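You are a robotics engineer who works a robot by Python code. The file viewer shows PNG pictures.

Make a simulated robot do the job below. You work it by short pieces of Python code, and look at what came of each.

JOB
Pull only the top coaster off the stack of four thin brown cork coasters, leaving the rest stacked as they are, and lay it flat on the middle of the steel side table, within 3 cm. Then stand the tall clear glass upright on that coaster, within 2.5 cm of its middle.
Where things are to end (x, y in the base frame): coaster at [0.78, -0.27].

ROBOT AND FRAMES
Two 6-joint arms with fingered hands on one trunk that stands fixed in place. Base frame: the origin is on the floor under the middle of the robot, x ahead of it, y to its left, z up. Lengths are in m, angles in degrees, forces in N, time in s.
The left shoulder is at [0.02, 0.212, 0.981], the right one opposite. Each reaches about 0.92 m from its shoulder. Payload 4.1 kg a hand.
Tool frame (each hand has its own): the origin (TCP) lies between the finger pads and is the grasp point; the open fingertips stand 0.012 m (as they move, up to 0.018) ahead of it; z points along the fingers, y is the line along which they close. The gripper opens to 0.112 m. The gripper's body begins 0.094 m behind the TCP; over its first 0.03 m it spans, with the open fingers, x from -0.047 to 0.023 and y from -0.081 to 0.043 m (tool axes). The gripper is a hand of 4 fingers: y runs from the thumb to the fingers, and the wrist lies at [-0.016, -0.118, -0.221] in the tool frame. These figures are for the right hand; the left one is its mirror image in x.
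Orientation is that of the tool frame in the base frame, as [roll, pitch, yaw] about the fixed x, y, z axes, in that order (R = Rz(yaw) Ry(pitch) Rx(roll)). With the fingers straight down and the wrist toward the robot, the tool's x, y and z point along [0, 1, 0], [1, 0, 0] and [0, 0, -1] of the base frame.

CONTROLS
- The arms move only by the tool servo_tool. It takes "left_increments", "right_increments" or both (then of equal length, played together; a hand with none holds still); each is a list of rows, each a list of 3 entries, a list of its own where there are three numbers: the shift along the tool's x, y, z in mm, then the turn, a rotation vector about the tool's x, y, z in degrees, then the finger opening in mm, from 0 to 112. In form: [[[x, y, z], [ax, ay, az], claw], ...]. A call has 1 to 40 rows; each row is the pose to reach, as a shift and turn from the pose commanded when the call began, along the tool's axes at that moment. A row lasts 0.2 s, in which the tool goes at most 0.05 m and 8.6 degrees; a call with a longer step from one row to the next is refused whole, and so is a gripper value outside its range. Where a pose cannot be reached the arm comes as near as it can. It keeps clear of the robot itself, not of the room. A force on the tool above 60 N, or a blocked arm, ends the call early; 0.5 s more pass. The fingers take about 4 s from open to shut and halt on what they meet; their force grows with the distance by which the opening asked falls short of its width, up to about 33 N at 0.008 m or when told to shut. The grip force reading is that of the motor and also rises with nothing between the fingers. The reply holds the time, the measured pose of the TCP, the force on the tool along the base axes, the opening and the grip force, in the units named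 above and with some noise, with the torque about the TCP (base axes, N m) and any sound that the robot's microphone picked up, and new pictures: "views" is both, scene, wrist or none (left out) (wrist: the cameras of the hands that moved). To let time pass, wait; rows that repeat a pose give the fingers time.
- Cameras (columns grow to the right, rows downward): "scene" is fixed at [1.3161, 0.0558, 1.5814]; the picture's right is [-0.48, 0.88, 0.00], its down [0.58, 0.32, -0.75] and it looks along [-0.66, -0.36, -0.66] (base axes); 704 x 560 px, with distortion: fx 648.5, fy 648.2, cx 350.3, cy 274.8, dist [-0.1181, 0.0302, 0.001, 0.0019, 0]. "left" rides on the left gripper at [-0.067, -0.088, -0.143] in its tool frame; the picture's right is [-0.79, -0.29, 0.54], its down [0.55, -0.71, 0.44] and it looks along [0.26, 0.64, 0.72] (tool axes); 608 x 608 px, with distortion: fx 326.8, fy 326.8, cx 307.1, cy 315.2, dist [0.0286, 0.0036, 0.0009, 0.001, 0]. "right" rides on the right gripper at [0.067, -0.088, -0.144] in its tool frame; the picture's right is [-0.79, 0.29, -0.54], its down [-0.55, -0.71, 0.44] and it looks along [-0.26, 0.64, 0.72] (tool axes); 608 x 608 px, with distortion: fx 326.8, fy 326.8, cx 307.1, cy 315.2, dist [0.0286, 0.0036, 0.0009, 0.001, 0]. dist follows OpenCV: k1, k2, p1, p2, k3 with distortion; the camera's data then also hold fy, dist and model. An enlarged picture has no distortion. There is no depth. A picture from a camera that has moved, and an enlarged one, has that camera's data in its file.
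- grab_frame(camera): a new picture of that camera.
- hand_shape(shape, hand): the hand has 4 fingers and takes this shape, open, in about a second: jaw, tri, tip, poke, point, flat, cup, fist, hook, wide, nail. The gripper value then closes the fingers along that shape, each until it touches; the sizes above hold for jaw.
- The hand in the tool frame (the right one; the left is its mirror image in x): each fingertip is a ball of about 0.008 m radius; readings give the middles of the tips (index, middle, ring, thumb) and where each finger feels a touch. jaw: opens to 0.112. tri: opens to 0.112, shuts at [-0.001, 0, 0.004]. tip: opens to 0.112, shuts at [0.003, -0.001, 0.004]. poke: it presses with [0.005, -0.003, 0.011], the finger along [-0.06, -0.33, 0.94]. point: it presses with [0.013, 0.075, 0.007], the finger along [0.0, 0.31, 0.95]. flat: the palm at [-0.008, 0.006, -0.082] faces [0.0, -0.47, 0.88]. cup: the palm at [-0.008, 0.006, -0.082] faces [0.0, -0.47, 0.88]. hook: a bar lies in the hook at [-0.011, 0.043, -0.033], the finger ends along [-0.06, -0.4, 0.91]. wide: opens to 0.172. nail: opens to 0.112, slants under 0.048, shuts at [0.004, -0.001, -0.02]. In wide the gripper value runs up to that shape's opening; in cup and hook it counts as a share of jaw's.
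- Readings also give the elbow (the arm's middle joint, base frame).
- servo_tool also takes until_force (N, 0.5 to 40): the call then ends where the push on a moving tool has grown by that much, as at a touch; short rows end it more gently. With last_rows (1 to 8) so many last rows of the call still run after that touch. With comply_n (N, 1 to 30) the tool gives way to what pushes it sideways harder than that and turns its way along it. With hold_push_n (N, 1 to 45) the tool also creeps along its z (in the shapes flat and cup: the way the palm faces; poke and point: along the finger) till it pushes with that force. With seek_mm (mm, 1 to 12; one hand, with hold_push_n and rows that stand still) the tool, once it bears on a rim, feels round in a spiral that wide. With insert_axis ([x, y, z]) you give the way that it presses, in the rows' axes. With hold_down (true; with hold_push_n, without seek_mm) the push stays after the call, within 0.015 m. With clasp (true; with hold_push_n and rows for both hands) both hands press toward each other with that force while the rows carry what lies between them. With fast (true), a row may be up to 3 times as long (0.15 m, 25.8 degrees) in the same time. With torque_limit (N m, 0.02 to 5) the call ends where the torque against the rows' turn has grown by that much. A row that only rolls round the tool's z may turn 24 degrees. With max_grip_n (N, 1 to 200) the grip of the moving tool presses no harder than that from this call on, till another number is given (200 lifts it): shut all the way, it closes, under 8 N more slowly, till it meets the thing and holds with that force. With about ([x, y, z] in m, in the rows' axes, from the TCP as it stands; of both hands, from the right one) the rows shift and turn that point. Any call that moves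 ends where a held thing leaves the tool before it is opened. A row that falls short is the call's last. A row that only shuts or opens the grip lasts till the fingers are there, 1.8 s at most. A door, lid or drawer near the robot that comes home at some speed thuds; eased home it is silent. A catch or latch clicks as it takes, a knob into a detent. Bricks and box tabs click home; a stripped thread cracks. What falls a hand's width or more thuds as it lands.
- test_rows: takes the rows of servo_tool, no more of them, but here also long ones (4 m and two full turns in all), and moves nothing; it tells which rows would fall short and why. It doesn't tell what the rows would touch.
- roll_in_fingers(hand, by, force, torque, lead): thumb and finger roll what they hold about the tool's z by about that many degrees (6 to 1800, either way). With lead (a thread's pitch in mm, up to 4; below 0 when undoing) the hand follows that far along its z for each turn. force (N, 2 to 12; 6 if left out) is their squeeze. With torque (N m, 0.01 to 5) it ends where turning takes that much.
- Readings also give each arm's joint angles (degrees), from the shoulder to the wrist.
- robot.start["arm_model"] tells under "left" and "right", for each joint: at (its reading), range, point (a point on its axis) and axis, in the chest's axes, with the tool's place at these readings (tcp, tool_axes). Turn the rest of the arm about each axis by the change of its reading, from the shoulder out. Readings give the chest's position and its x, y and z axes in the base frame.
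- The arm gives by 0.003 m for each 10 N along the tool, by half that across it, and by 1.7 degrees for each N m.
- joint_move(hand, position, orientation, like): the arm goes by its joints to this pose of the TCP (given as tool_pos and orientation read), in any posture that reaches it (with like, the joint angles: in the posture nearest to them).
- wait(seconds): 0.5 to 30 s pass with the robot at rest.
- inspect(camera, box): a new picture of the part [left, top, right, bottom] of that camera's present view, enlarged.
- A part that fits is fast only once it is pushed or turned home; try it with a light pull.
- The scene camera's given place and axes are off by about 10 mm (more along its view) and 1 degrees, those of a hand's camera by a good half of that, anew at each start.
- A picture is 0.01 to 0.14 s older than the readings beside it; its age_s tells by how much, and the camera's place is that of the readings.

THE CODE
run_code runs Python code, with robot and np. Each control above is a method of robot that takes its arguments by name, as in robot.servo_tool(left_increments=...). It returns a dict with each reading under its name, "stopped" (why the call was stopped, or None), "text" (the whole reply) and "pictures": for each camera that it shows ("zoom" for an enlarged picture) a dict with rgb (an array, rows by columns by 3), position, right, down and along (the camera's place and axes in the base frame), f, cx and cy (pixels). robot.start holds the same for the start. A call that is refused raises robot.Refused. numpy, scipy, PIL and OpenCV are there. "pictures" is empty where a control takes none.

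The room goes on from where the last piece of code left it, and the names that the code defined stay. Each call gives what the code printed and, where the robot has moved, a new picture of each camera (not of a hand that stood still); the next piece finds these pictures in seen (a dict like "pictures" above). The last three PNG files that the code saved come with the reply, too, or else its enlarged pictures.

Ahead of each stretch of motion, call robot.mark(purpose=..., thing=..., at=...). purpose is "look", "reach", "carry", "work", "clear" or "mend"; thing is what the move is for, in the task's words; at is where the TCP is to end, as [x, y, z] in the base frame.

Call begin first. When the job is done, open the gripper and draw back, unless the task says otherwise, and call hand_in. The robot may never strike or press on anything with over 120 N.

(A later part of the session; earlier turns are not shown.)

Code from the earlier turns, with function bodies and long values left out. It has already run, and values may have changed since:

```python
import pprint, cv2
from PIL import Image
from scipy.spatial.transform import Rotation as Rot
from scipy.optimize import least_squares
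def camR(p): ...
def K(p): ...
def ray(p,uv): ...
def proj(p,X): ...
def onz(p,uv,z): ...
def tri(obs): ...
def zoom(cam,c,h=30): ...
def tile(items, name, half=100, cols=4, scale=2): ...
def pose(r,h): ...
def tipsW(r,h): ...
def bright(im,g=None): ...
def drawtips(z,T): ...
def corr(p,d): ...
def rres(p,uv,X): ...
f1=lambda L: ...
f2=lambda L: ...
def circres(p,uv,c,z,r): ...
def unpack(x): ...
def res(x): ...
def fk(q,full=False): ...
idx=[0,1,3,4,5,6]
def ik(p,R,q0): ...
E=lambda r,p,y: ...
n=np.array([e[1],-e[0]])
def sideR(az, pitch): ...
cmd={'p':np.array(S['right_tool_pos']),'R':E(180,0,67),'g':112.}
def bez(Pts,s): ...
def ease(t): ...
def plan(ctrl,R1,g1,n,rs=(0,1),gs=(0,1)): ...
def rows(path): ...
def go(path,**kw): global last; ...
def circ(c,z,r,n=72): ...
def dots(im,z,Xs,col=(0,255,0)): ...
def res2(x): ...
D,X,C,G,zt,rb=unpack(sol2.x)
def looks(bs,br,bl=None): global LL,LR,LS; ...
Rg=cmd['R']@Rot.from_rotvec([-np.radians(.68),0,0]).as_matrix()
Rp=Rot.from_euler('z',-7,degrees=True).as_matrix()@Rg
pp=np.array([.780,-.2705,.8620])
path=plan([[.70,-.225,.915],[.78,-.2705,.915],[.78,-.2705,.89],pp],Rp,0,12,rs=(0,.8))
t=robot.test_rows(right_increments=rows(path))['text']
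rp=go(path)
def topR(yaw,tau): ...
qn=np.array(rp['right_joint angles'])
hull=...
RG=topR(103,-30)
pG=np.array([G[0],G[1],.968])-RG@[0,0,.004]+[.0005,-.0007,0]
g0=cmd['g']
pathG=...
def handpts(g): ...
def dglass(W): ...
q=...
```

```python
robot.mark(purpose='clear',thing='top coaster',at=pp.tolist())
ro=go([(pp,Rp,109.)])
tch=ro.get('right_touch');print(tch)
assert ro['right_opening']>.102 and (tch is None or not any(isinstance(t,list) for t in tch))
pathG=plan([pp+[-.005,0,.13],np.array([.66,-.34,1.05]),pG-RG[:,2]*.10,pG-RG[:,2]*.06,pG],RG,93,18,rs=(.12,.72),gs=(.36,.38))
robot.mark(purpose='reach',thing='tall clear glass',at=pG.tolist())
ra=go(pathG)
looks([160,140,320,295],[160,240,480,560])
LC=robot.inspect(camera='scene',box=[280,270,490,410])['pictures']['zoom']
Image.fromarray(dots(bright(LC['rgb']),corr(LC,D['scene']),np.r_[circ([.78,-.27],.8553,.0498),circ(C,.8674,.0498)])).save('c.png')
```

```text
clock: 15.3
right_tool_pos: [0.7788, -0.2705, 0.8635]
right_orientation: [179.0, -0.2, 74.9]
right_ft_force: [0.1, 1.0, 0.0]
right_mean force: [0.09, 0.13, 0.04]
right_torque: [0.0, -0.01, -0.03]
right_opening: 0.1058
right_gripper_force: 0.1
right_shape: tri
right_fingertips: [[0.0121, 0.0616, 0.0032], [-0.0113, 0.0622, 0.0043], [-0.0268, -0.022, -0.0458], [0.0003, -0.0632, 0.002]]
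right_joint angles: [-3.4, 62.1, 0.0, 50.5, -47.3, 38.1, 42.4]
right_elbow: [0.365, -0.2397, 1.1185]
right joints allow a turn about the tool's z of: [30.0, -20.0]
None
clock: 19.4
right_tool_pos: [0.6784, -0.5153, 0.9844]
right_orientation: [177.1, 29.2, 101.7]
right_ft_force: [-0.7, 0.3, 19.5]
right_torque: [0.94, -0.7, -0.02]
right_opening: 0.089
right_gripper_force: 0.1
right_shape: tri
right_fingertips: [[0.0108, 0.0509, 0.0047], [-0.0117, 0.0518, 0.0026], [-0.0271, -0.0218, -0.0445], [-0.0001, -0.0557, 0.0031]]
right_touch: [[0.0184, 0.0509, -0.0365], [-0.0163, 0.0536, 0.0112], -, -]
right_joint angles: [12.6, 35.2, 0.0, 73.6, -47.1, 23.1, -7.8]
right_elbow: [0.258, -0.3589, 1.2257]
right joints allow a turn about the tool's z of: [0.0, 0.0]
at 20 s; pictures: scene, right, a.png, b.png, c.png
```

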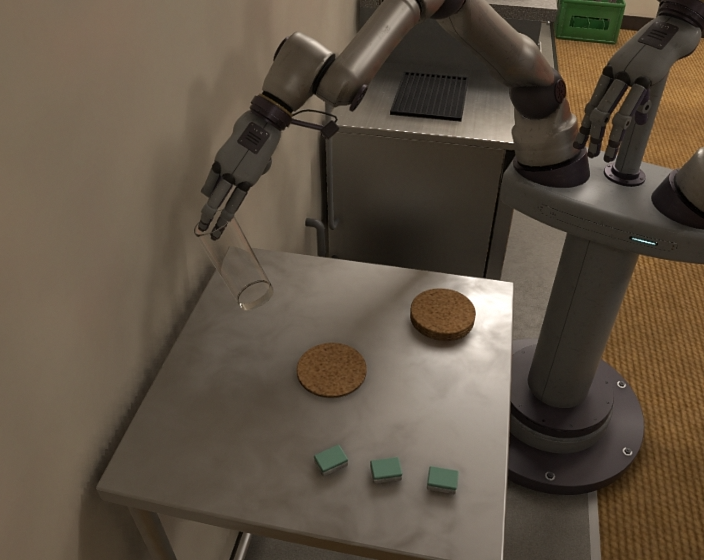

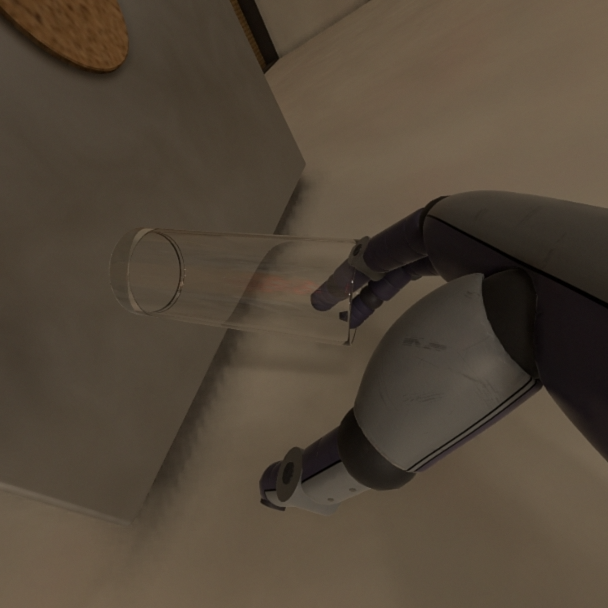

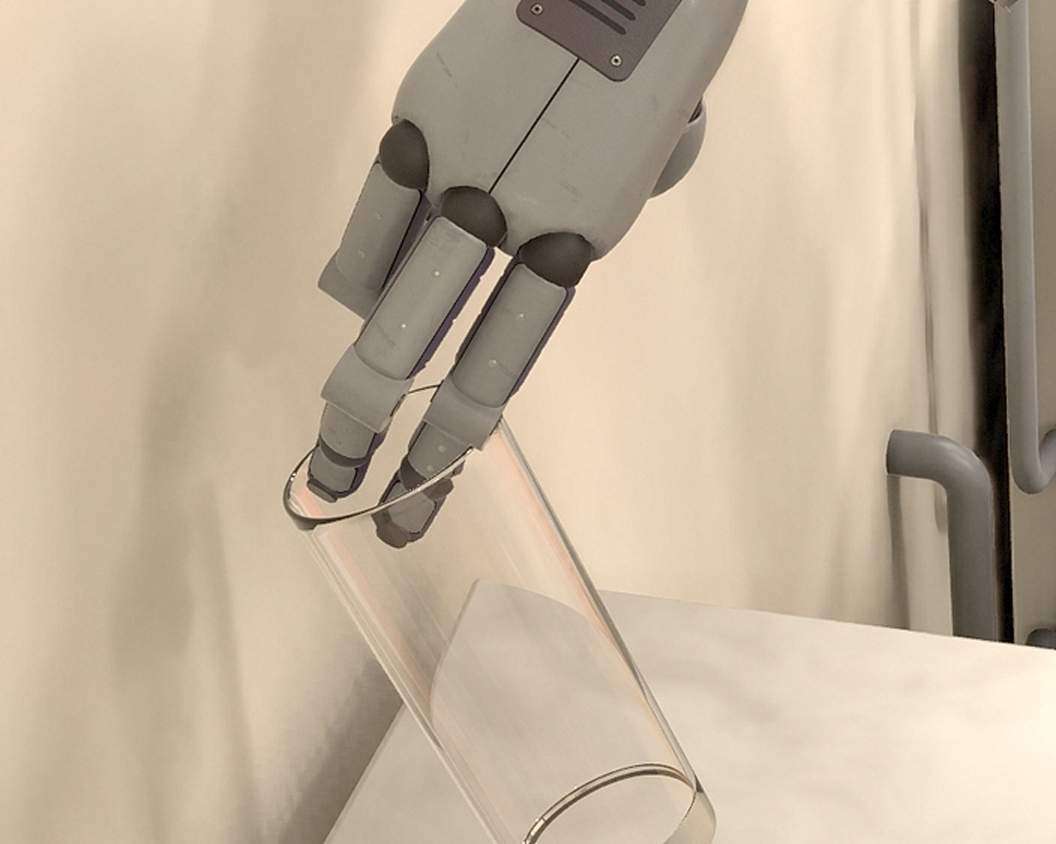

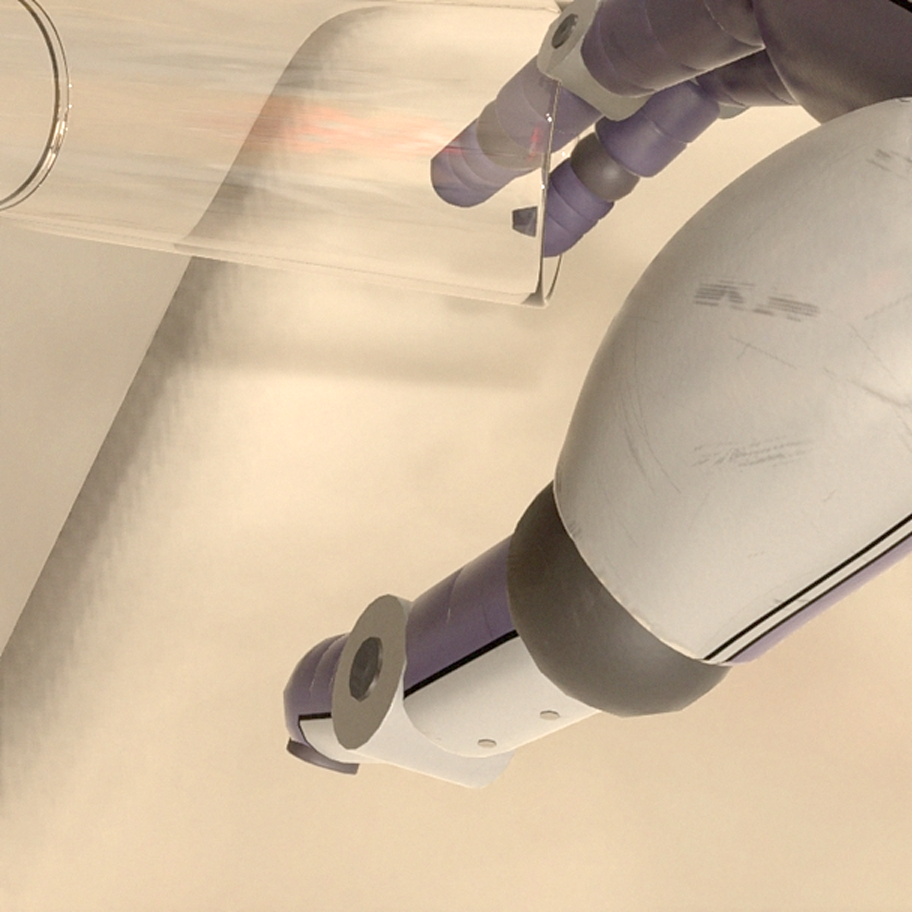

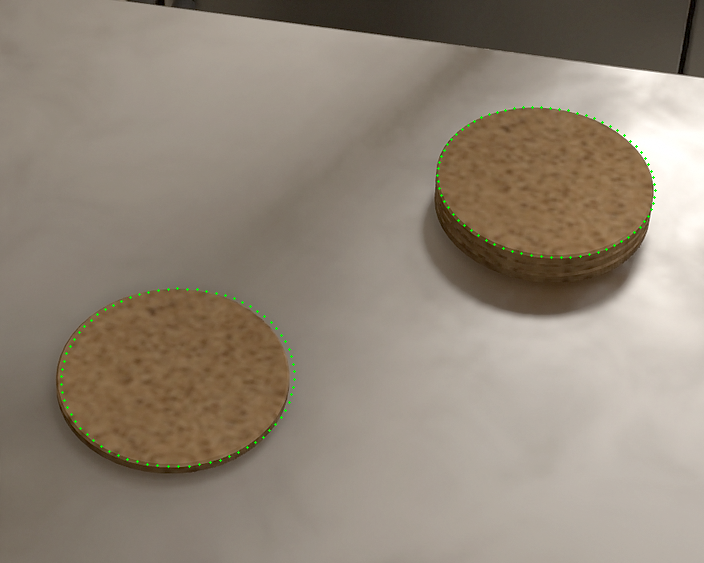

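```python
print(ra['text']);print(ra['stopped'])
M1=robot.inspect(camera='scene',box=[165,190,305,325])['pictures']['zoom']
M2=robot.inspect(camera='right',box=[95,140,395,440])['pictures']['zoom']
M3=robot.grab_frame(camera='left')['pictures']['left']
M4=robot.inspect(camera='left',box=[420,0,590,170])['pictures']['zoom']
for z,nm in ((M1,'a'),(M2,'b'),(M4,'c')): Image.fromarray(cv2.resize(bright(z['rgb']),None,fx=2,fy=2,interpolation=cv2.INTER_CUBIC)).save(nm+'.png')
```

```text
clock: 19.4
left_tool_pos: [0.4648, -0.0095, 1.1525]
left_orientation: [179.8, -0.1, 67.0]
left_ft_force: [0.6, 0.6, -1.3]
left_torque: [0.01, -0.03, 0.01]
left_opening: 0.1117
left_gripper_force: 0.1
left_shape: jaw
left_fingertips: [[-0.0124, 0.0635, 0.0044], [0.0109, 0.0647, 0.0041], [0.0347, 0.0637, 0.0005], [0.0007, -0.0643, 0.0017]]
left_joint angles: [-46.7, 18.7, 0.0, 90.8, -33.3, 53.2, 33.8]
left_elbow: [0.1272, 0.2244, 1.3384]
right_tool_pos: [0.6784, -0.5153, 0.9844]
right_orientation: [177.1, 29.2, 101.7]
right_ft_force: [-0.7, 0.3, 19.5]
right_torque: [0.94, -0.7, -0.02]
right_opening: 0.089
right_gripper_force: 0.1
right_shape: tri
right_fingertips: [[0.0108, 0.0509, 0.0047], [-0.0117, 0.0518, 0.0026], [-0.0271, -0.0218, -0.0445], [-0.0001, -0.0557, 0.0031]]
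right_touch: [[0.0184, 0.0509, -0.0365], [-0.0163, 0.0536, 0.0112], -, -]
right_joint angles: [12.6, 35.2, 0.0, 73.6, -47.1, 23.1, -7.8]
right_elbow: [0.258, -0.3589, 1.2257]
right joints allow a turn about the tool's z of: [0.0, 0.0]
chest position: [-0.0009, -0.0, 0.9806]
chest axes: [[1.0, -0.0001, 0.0004], [0.0001, 1.0, -0.0003], [-0.0004, 0.0003, 1.0]]
None
at 20 s; pictures: a.png, b.png, c.png
```

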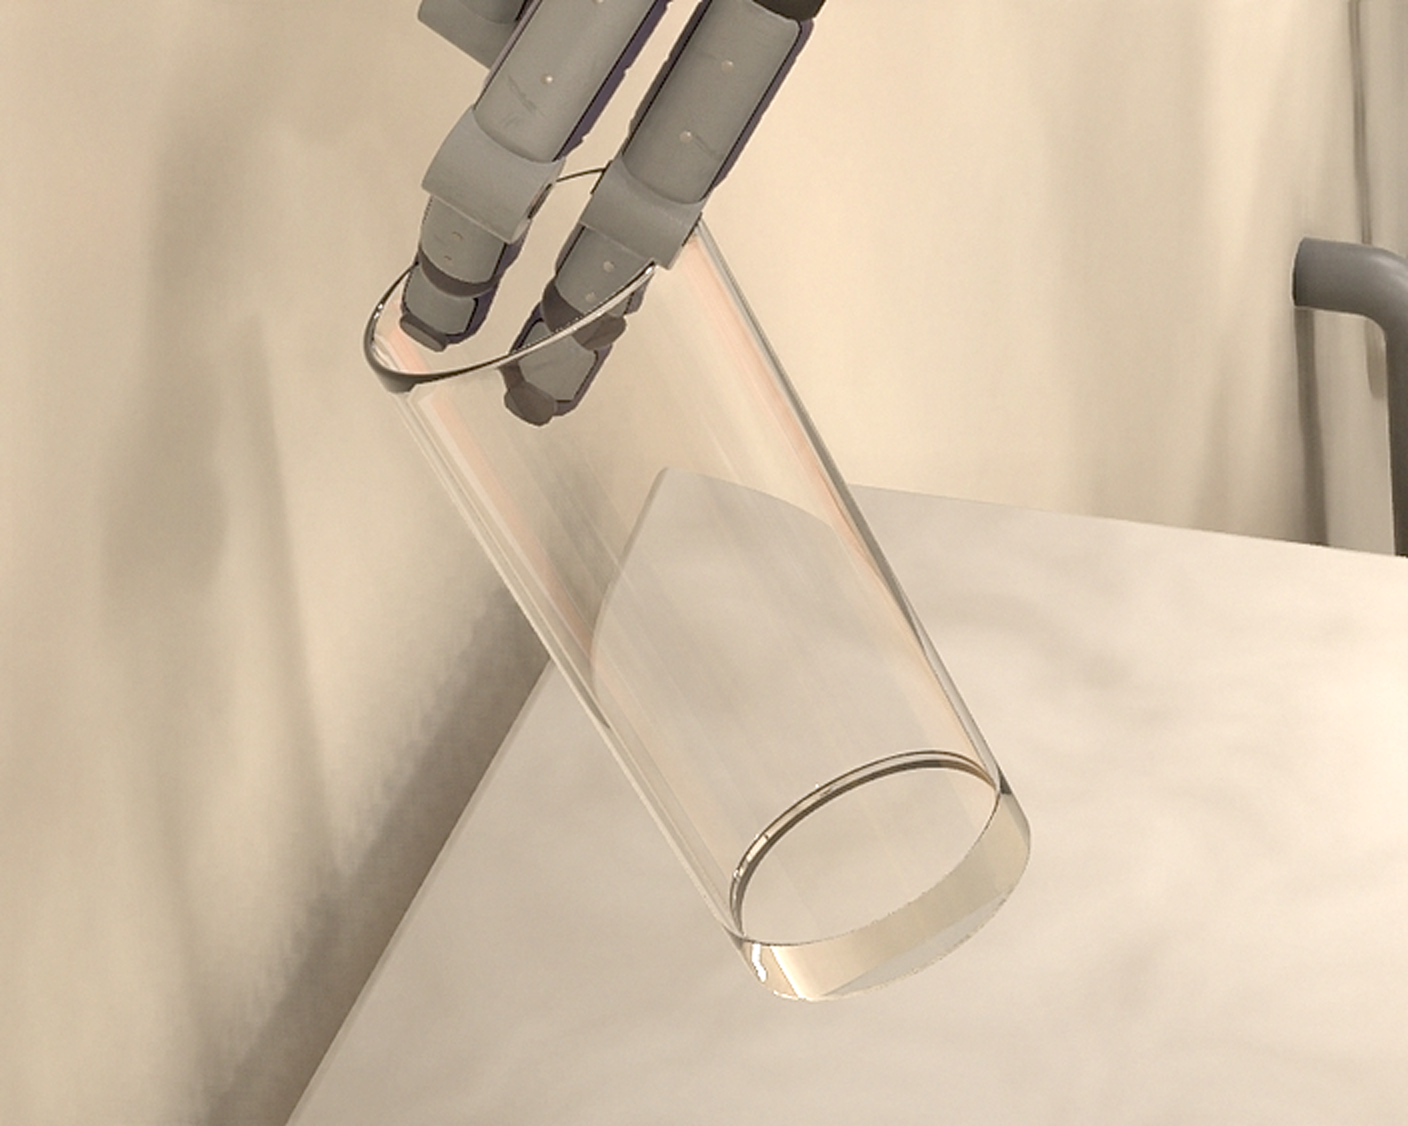

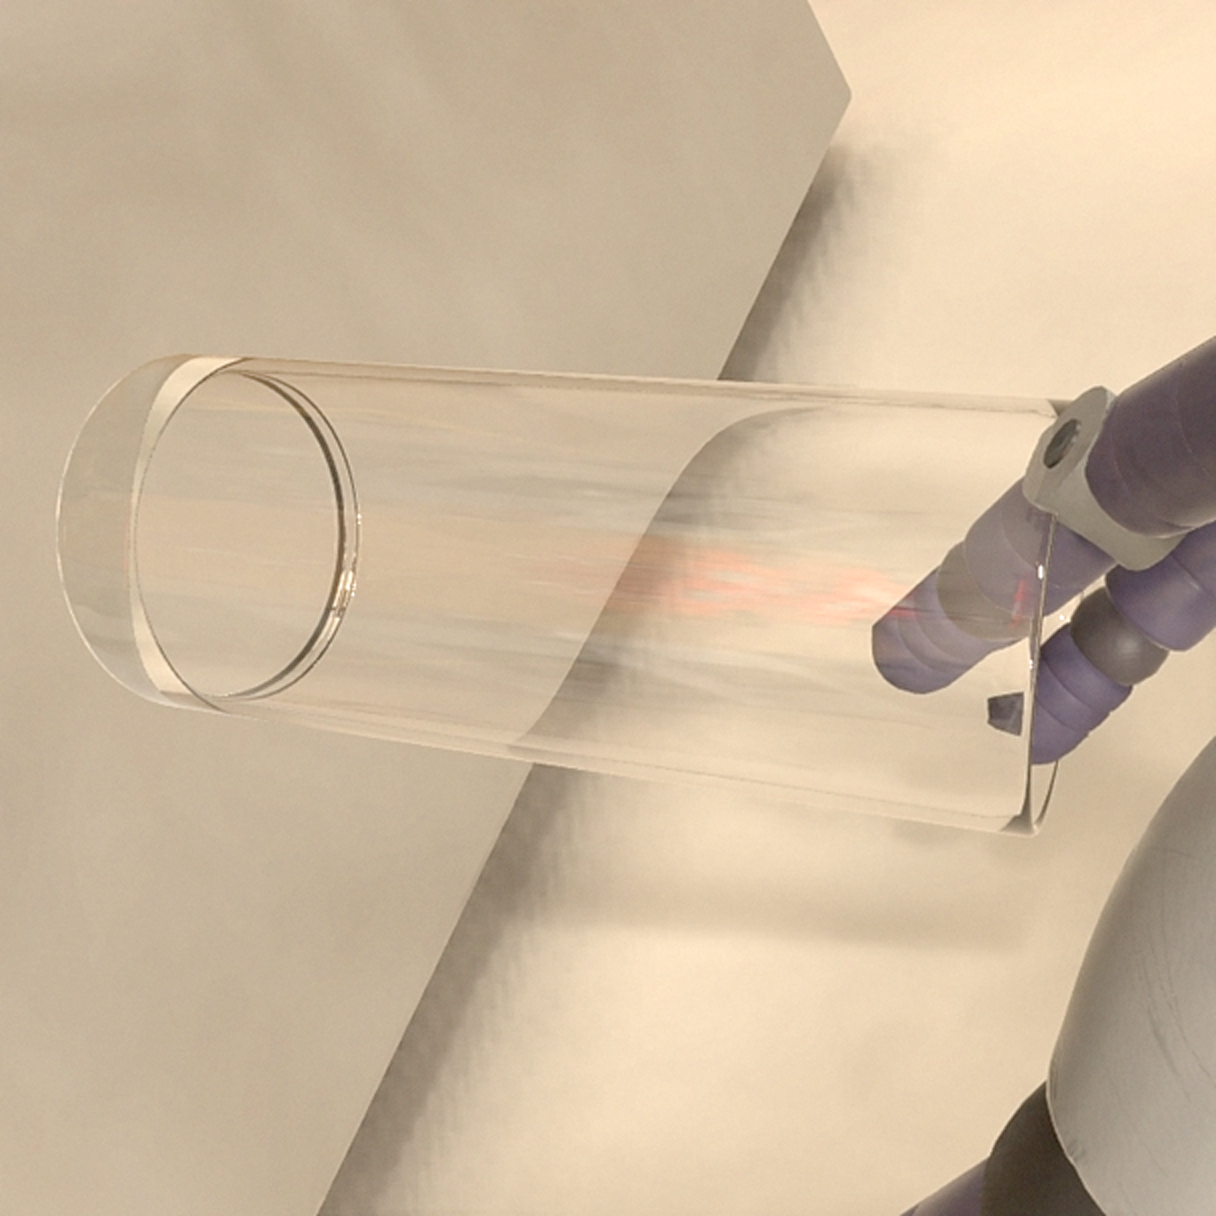

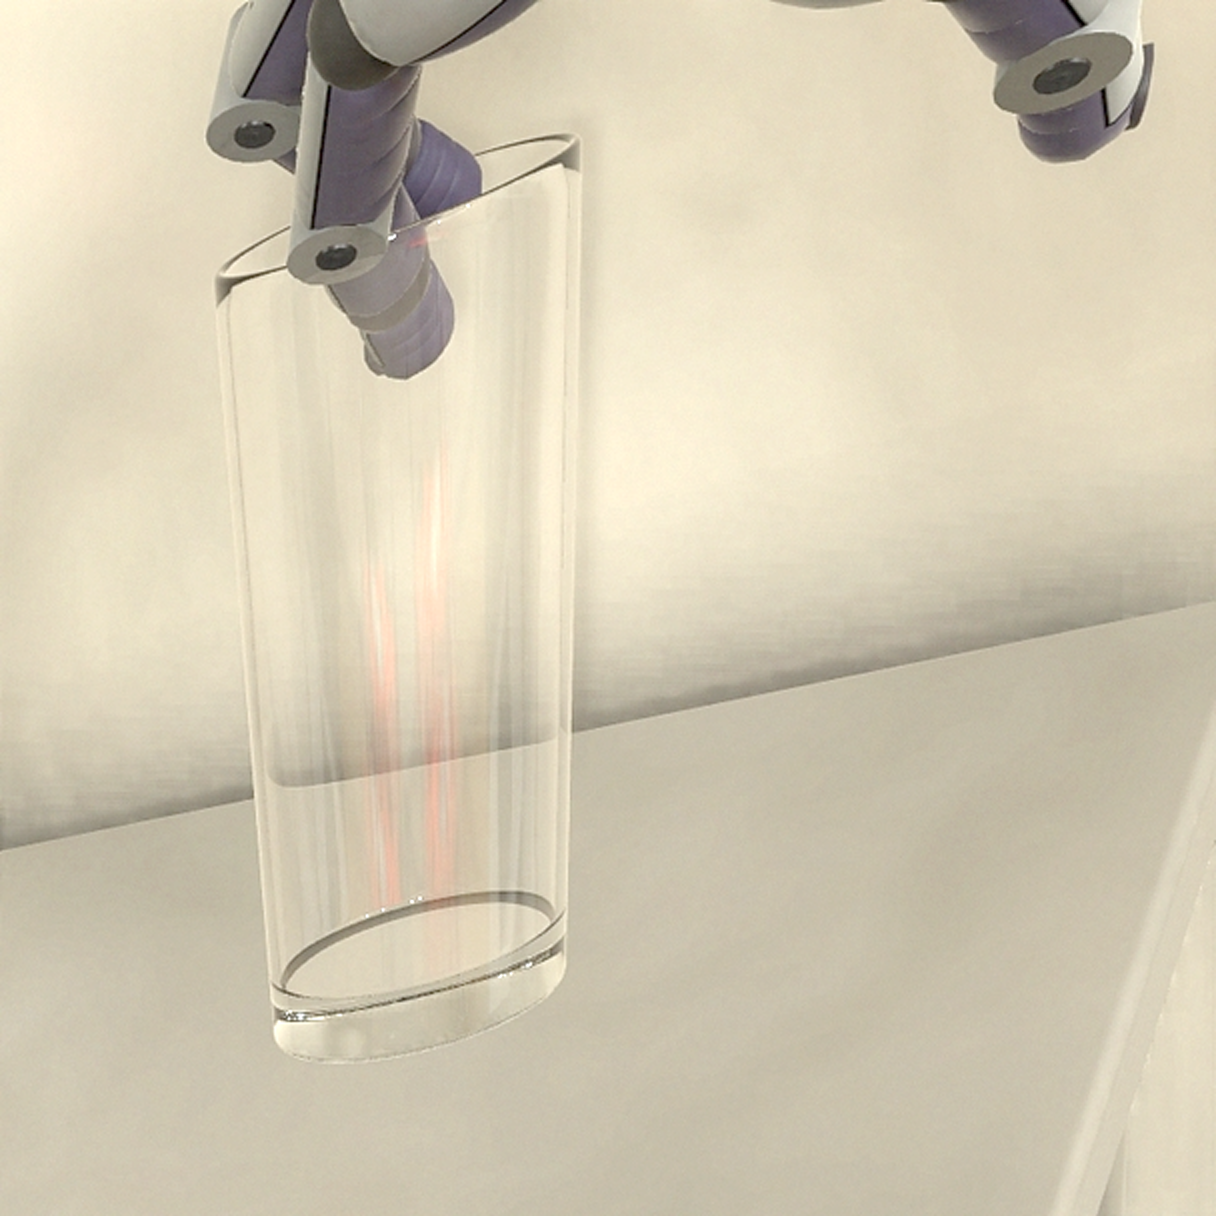

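```python
def frame(a):
    a=a/np.linalg.norm(a);u=np.cross([0,1,0],a);u/=np.linalg.norm(u);return u,np.cross(a,u),a
def ring(b,a,h,r,n=360):
    u,v,a=frame(a);t=np.linspace(0,2*np.pi,n,endpoint=False)[:,None];return b+a*h+r*(np.cos(t)*u+np.sin(t)*v)
def d2poly(U,Q):
    A=Q;B=np.roll(Q,-1,0);d=B-A;o=[]
    for u in U:
        t=np.clip(((u-A)*d).sum(1)/np.maximum((d*d).sum(1),1e-12),0,1);o.append(np.linalg.norm(A+d*t[:,None]-u,axis=1).min())
    return np.array(o)
def fitglass(obs,x0):
    def f(x):
        b=x[:3];a=np.array([x[3],x[4],1.]);r=[]
        for z,top,bot in obs:
            s=((b+[0,0,.07]-z['position'])@z['along'])/z['f']*1000
            if len(top): r.append(d2poly(np.array(top)/2,proj(z,ring(b,a,.15,.0322)))*s)
            if len(bot): r.append(d2poly(np.array(bot)/2,proj(z,ring(b,a,.001,.0301)))*s)
        return np.concatenate(r)
    s=least_squares(f,x0,x_scale=[.001,.001,.001,.01,.01]);a=np.array([s.x[3],s.x[4],1.]);a/=np.linalg.norm(a)
    print('base',s.x[:3],'axis',a,'tilt',np.degrees(np.arccos(a[2])).round(1),'dir',np.degrees(np.arctan2(a[1],a[0])).round(1),'rim',s.x[:3]+.15*a,'rms',np.sqrt(np.mean(s.fun**2)).round(2))
    return s.x[:3],a
obs=[(corr(M1,D['scene']),[(364,345),(385,292),(415,265),(580,172),(480,368),(560,335),(640,283),(400,385)],[(780,990),(830,1000),(900,980),(970,932),(1020,875),(1030,840)]),
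(corr(M2,D['right']),[(1033,832),(1030,750),(1035,650),(1048,540),(1056,780),(1082,595)],[(170,356),(100,400),(57,520),(80,635),(140,697)]),
(corr(M4,D['left']),[(217,277),(250,247),(520,141),(577,140),(520,180),(440,220),(260,277)],[(280,1048),(340,1063),(430,1050),(520,1014),(563,975)])]
gb,ga=fitglass(obs,[.71,-.47,.86,.1,-.3])
low=ring(gb,ga,0,.0301);piv=low[low[:,2].argmin()];print('pivot',piv)
p,R=pose(ra,'right');print('tips',tipsW(ra,'right'));TW=np.array([p+R@np.array(t) for t in ra['right_touch'][:2]]);print('touch',TW)
for nm,Wp in (('touch',TW),('tips',tipsW(ra,'right'))):
    v=Wp-gb;h=v@ga;print(nm,'h',h,'r',np.linalg.norm(v-np.outer(h,ga),axis=1))
print('rim to wall',.062-((ring(gb,ga,.15,.0322)[:,:2]-G[:2])@n).max())
print('in tool: rim c',R.T@(gb+.15*ga-p),'axis',R.T@ga)
print('cmd',cmd['p'],Rot.from_matrix(cmd['R']).as_euler('xyz',degrees=True),fk(ra['right_joint angles'])[0],Rot.from_matrix(fk(ra['right_joint angles'])[1]).as_euler('xyz',degrees=True))
```

```text
base [ 0.7151 -0.4472  0.8608] axis [ 0.0881 -0.3421  0.9355] tilt 20.7 dir -75.6 rim [ 0.7283 -0.4986  1.0011] rms 0.73
pivot [ 0.7219 -0.4746  0.8502]
tips [[ 0.7267 -0.4967  0.9773]
 [ 0.7313 -0.5148  0.9901]
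 [ 0.6554 -0.5226  1.0355]
 [ 0.6247 -0.5295  0.9793]]
touch [[ 0.7193 -0.471   1.0095]
 [ 0.7351 -0.5223  0.985 ]]
touch h [0.1476 0.1436] r [0.0301 0.0288]
tips h [0.1269 0.1455 0.1839 0.131 ] r [0.0065 0.0193 0.077  0.1087]
rim to wall 0.036663168996142845
in tool: rim c [-0.0027  0.0531 -0.015 ] axis [-0.7644  0.0495 -0.6428]
cmd [ 0.677  -0.5175  0.9715] [180.  30. 103.] [ 0.679  -0.5159  0.9847] [177.1465  29.1115 101.6794]
at 20 s; pictures: none, as the robot has not moved
```

```python
t=robot.test_rows(right_increments=[[[0,0,0],[0,0,0],93]]);print(t['text'])
exp=cmd['p']+np.array(ra['right_fingertips'])@cmd['R'].T;print(exp)
import re,json
got=np.array(json.loads(re.search(r'(\[\[.*\]\])',t['text']).group(1)))
print(got-exp)
assert np.abs(got-exp).max()<.003
pa,Ra=pose(ra,'right');pa=pa-(got-exp).mean(0)
back=-ga.copy();back[2]=0;back/=np.linalg.norm(back)
robot.mark(purpose='mend',thing='tall clear glass',at=(pa+back*.054).tolist())
path=plan([pa+back*.001],Ra,93,4)
path+=[(pa+back*d+[0,0,dz],Ra,93.) for d,dz in ((.003,.0005),(.007,.001),(.012,.0012),(.017,.0014),(.021,.0015),(.023,.0015))]
rb1=go(path)
def glook():
    global M1,M2,M4
    M1=robot.inspect(camera='scene',box=[175,190,315,325])['pictures']['zoom']
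    M2=robot.inspect(camera='right',box=[95,160,425,490])['pictures']['zoom']
    M4=robot.inspect(camera='left',box=[400,0,570,170])['pictures']['zoom']
    for z,nm in ((M1,'a'),(M2,'b'),(M4,'c')): Image.fromarray(cv2.resize(bright(z['rgb']),None,fx=2,fy=2,interpolation=cv2.INTER_CUBIC)).save(nm+'.png')
glook()
```

```text
every row is in reach
right fingertips at the last pose, as now bent (base frame): [[0.726, -0.498, 0.962], [0.729, -0.516, 0.975], [0.656, -0.522, 1.025], [0.623, -0.531, 0.969]]
[[ 0.725  -0.4993  0.962 ]
 [ 0.7301 -0.517   0.9751]
 [ 0.656  -0.5236  1.0236]
 [ 0.6231 -0.5317  0.9688]]
[[ 0.001   0.0013  0.    ]
 [-0.0011  0.001  -0.0001]
 [-0.      0.0016  0.0014]
 [-0.0001  0.0007  0.0002]]
clock: 22.2
right_tool_pos: [0.6722, -0.4941, 0.9859]
right_orientation: [177.0, 29.2, 101.6]
right_ft_force: [1.0, -0.1, 0.5]
right_torque: [0.05, 0.0, 0.0]
right_opening: 0.0921
right_gripper_force: 0.1
right_shape: tri
right_fingertips: [[0.0113, 0.0535, 0.0049], [-0.0113, 0.0542, 0.0044], [-0.0271, -0.0218, -0.0445], [-0.0001, -0.0557, 0.0031]]
right_touch: [-, [-0.0165, 0.0581, 0.0122], -, -]
right_joint angles: [11.5, 32.6, 0.0, 81.0, -58.1, 20.8, 4.3]
right_elbow: [0.2453, -0.353, 1.2416]
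right joints allow a turn about the tool's z of: [0.0, 0.0]
at 22 s; pictures: scene, right, a.png, b.png, c.png
```

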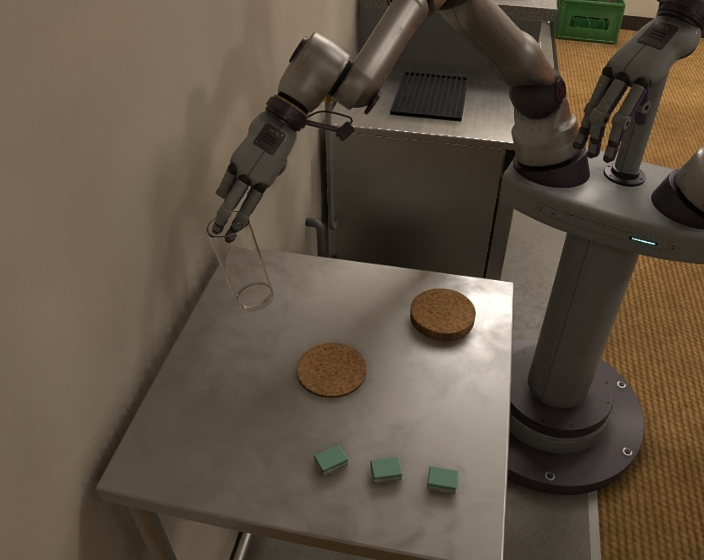

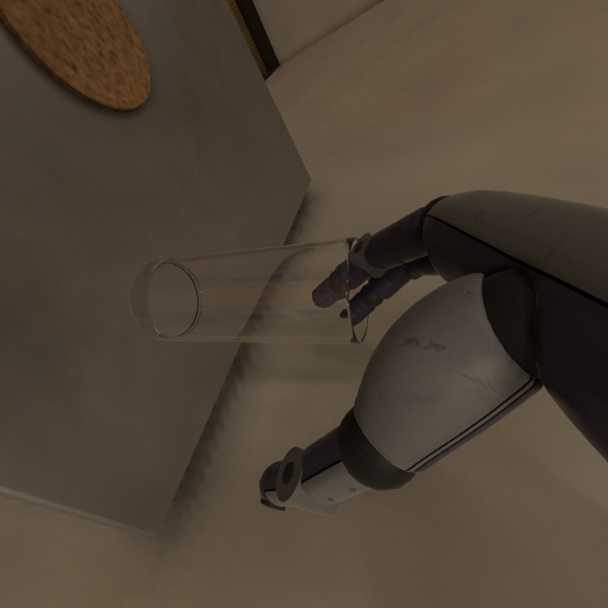

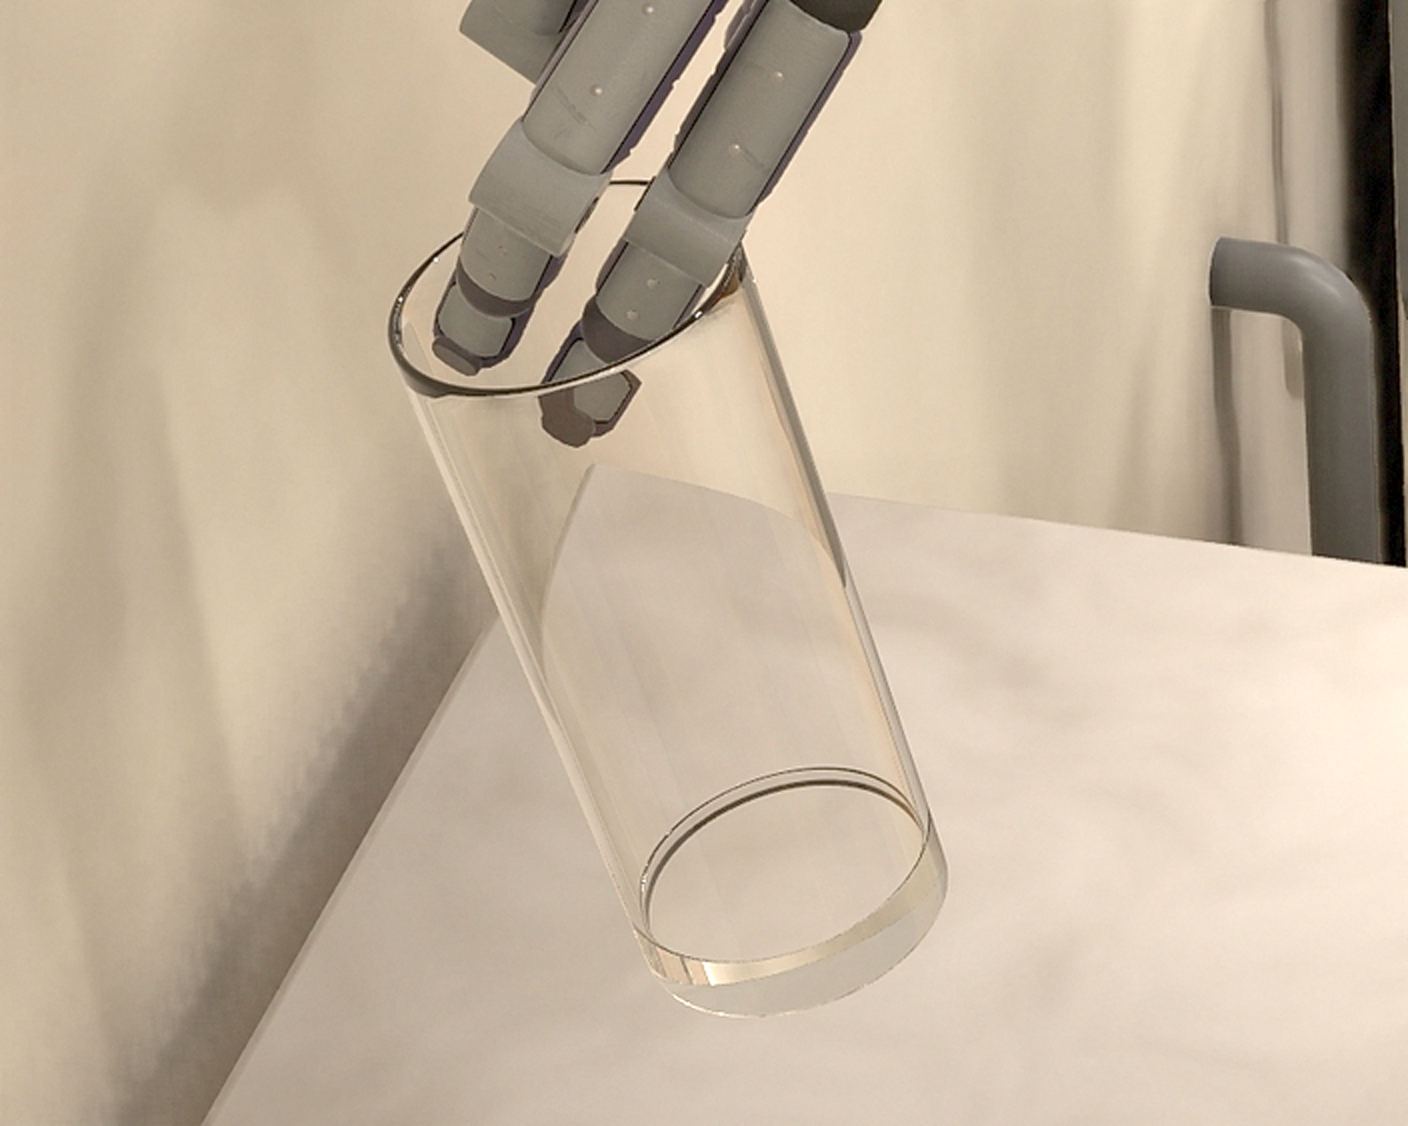

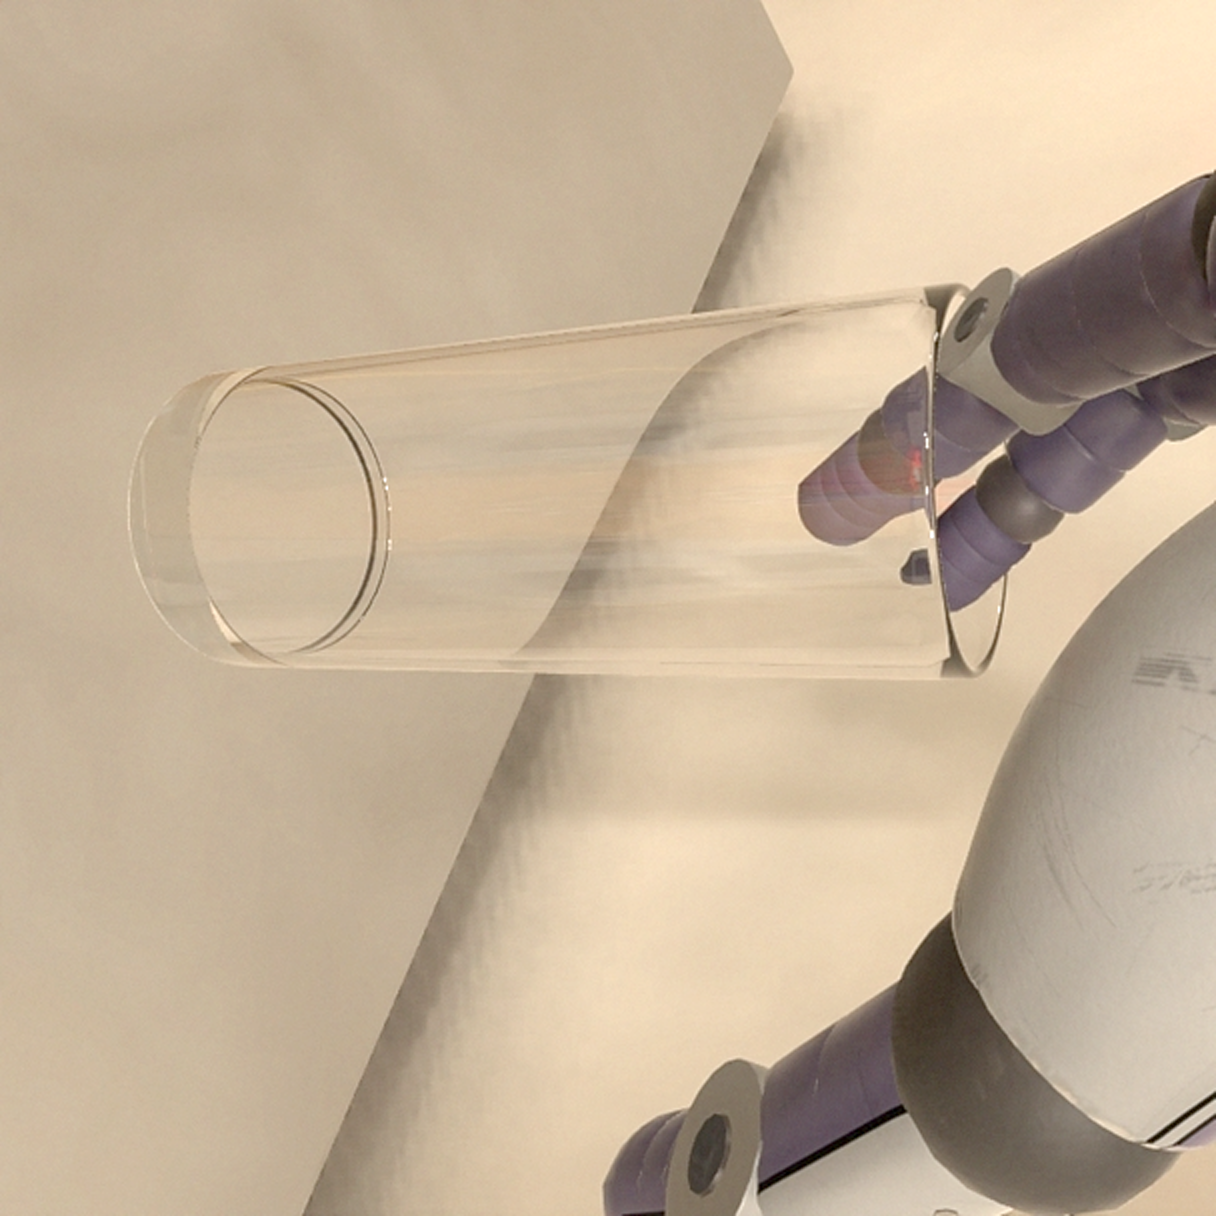

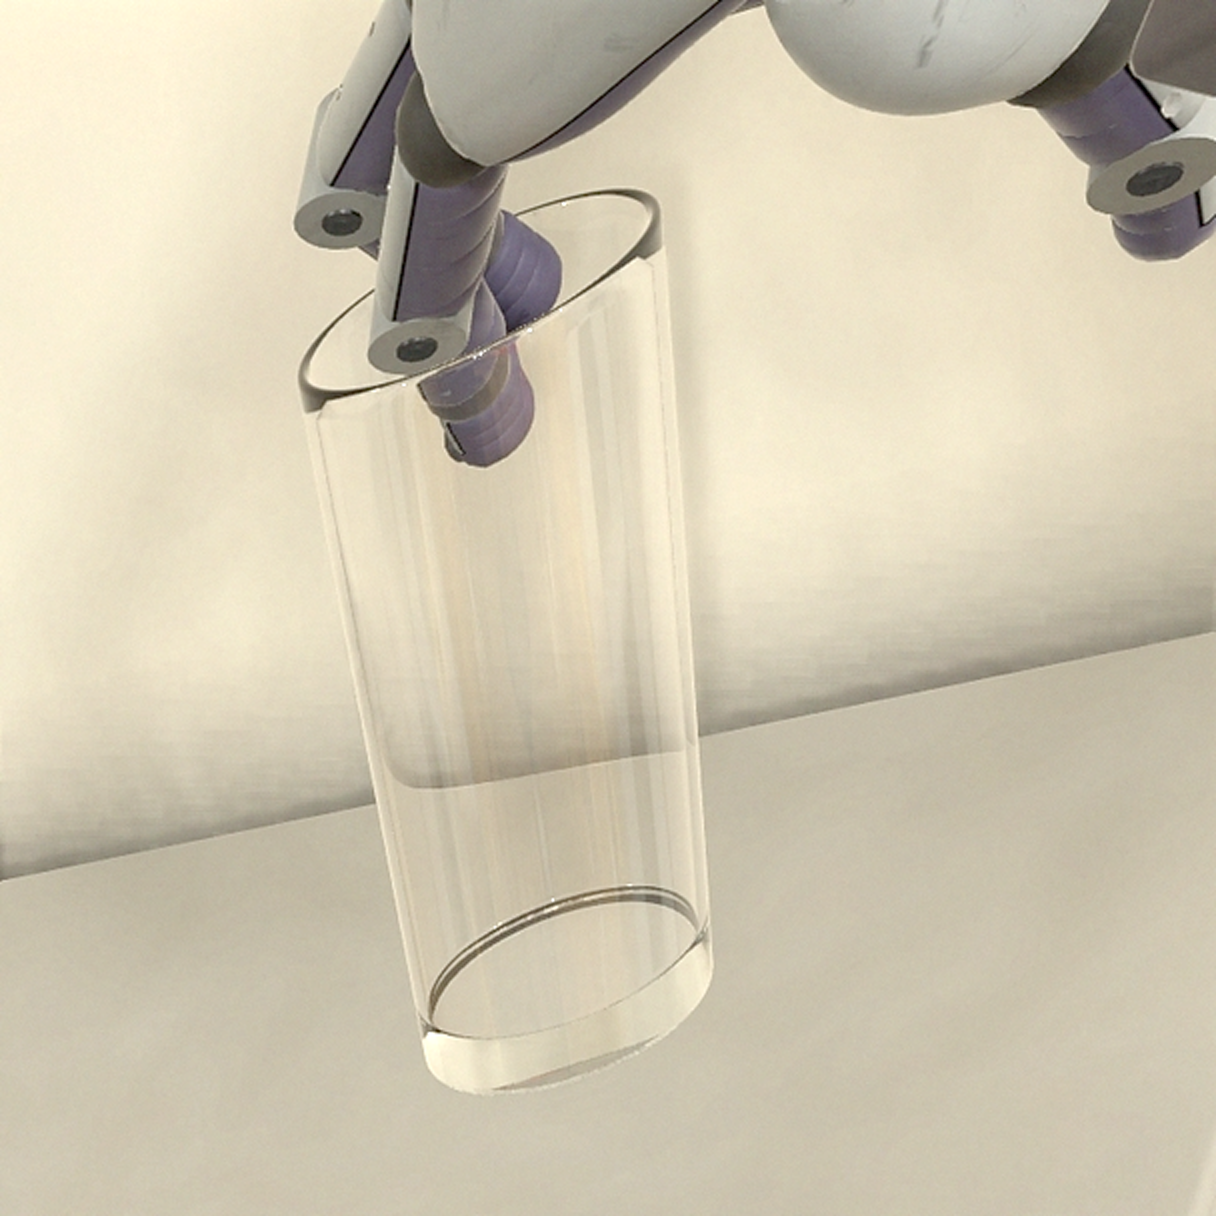

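```python
obs=[(corr(M1,D['scene']),[(388,330),(410,275),(460,235),(630,181),(500,390),(590,376),(660,343),(710,303),(415,383)],[(690,1005),(760,1018),(840,1000),(905,960),(945,895)]),
(corr(M2,D['right']),[(950,286),(935,330),(927,430),(935,550),(950,650),(975,677),(1003,610)],[(210,375),(155,420),(128,510),(150,600),(215,660)]),
(corr(M4,D['left']),[(299,385),(325,330),(372,290),(550,203),(620,188),(660,215),(600,282),(520,332),(400,381)],[(435,1080),(500,1093),(590,1075),(660,1040),(710,985)])]
gb,ga=fitglass(obs,[.715,-.447,.856,.05,-.2])
low=ring(gb,ga,0,.0301);piv=low[low[:,2].argmin()];print('pivot',piv)
bk=-ga.copy();bk[2]=0;bk/=np.linalg.norm(bk);gup=piv+bk*.0301;print('upright centre',gup,'rim shift',gup-(gb+.15*ga))
p,R=pose(rb1,'right');print(tipsW(rb1,'right'),p+R@np.array(rb1['right_touch'][1]),cmd['p'])
```

```text
base [ 0.7151 -0.4487  0.8557] axis [ 0.0601 -0.1741  0.9829] tilt 10.6 dir -71.0 rim [ 0.7241 -0.4748  1.0032] rms 0.51
pivot [ 0.7246 -0.4767  0.8502]
upright centre [ 0.7148 -0.4483  0.8502] rim shift [-0.0093  0.0265 -0.153 ]
[[ 0.723  -0.4746  0.9786]
 [ 0.7276 -0.4936  0.9901]
 [ 0.6491 -0.5014  1.0369]
 [ 0.6185 -0.5082  0.9807]] [ 0.7335 -0.5008  0.986 ] [ 0.6727 -0.4942  0.9855]
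at 22 s; pictures: none, as the robot has not moved
```

```python
p0=cmd['p'].copy()
seq=[(.002,0),(.006,.0003),(.011,.0006),(.016,.001),(.020,.0012),(.023,.0014),(.026,.0016),(.0285,.002),(.030,.005),(.0315,.012),(.0335,.023),(.036,.035),(.038,.043),(.039,.046)]
path=[(p0+bk*d+[0,0,dz],Ra,93.) for d,dz in seq]
robot.mark(purpose='mend',thing='tall clear glass',at=path[-1][0].tolist())
rb2=go(path)
glook()
```

```text
clock: 25.4
right_tool_pos: [0.6597, -0.4577, 1.0336]
right_orientation: [177.0, 29.2, 101.6]
right_ft_force: [0.2, 0.4, -0.1]
right_torque: [0.0, 0.01, -0.01]
right_opening: 0.0928
right_gripper_force: 0.1
right_shape: tri
right_fingertips: [[0.0113, 0.0535, 0.0049], [-0.011, 0.0544, 0.0054], [-0.0271, -0.0218, -0.0445], [-0.0001, -0.0557, 0.0031]]
right_joint angles: [6.0, 27.9, 0.0, 82.9, -56.9, 26.6, 5.4]
right_elbow: [0.2246, -0.3382, 1.2671]
right joints allow a turn about the tool's z of: [0.0, 0.0]
at 25 s; pictures: scene, right, a.png, b.png, c.png
```

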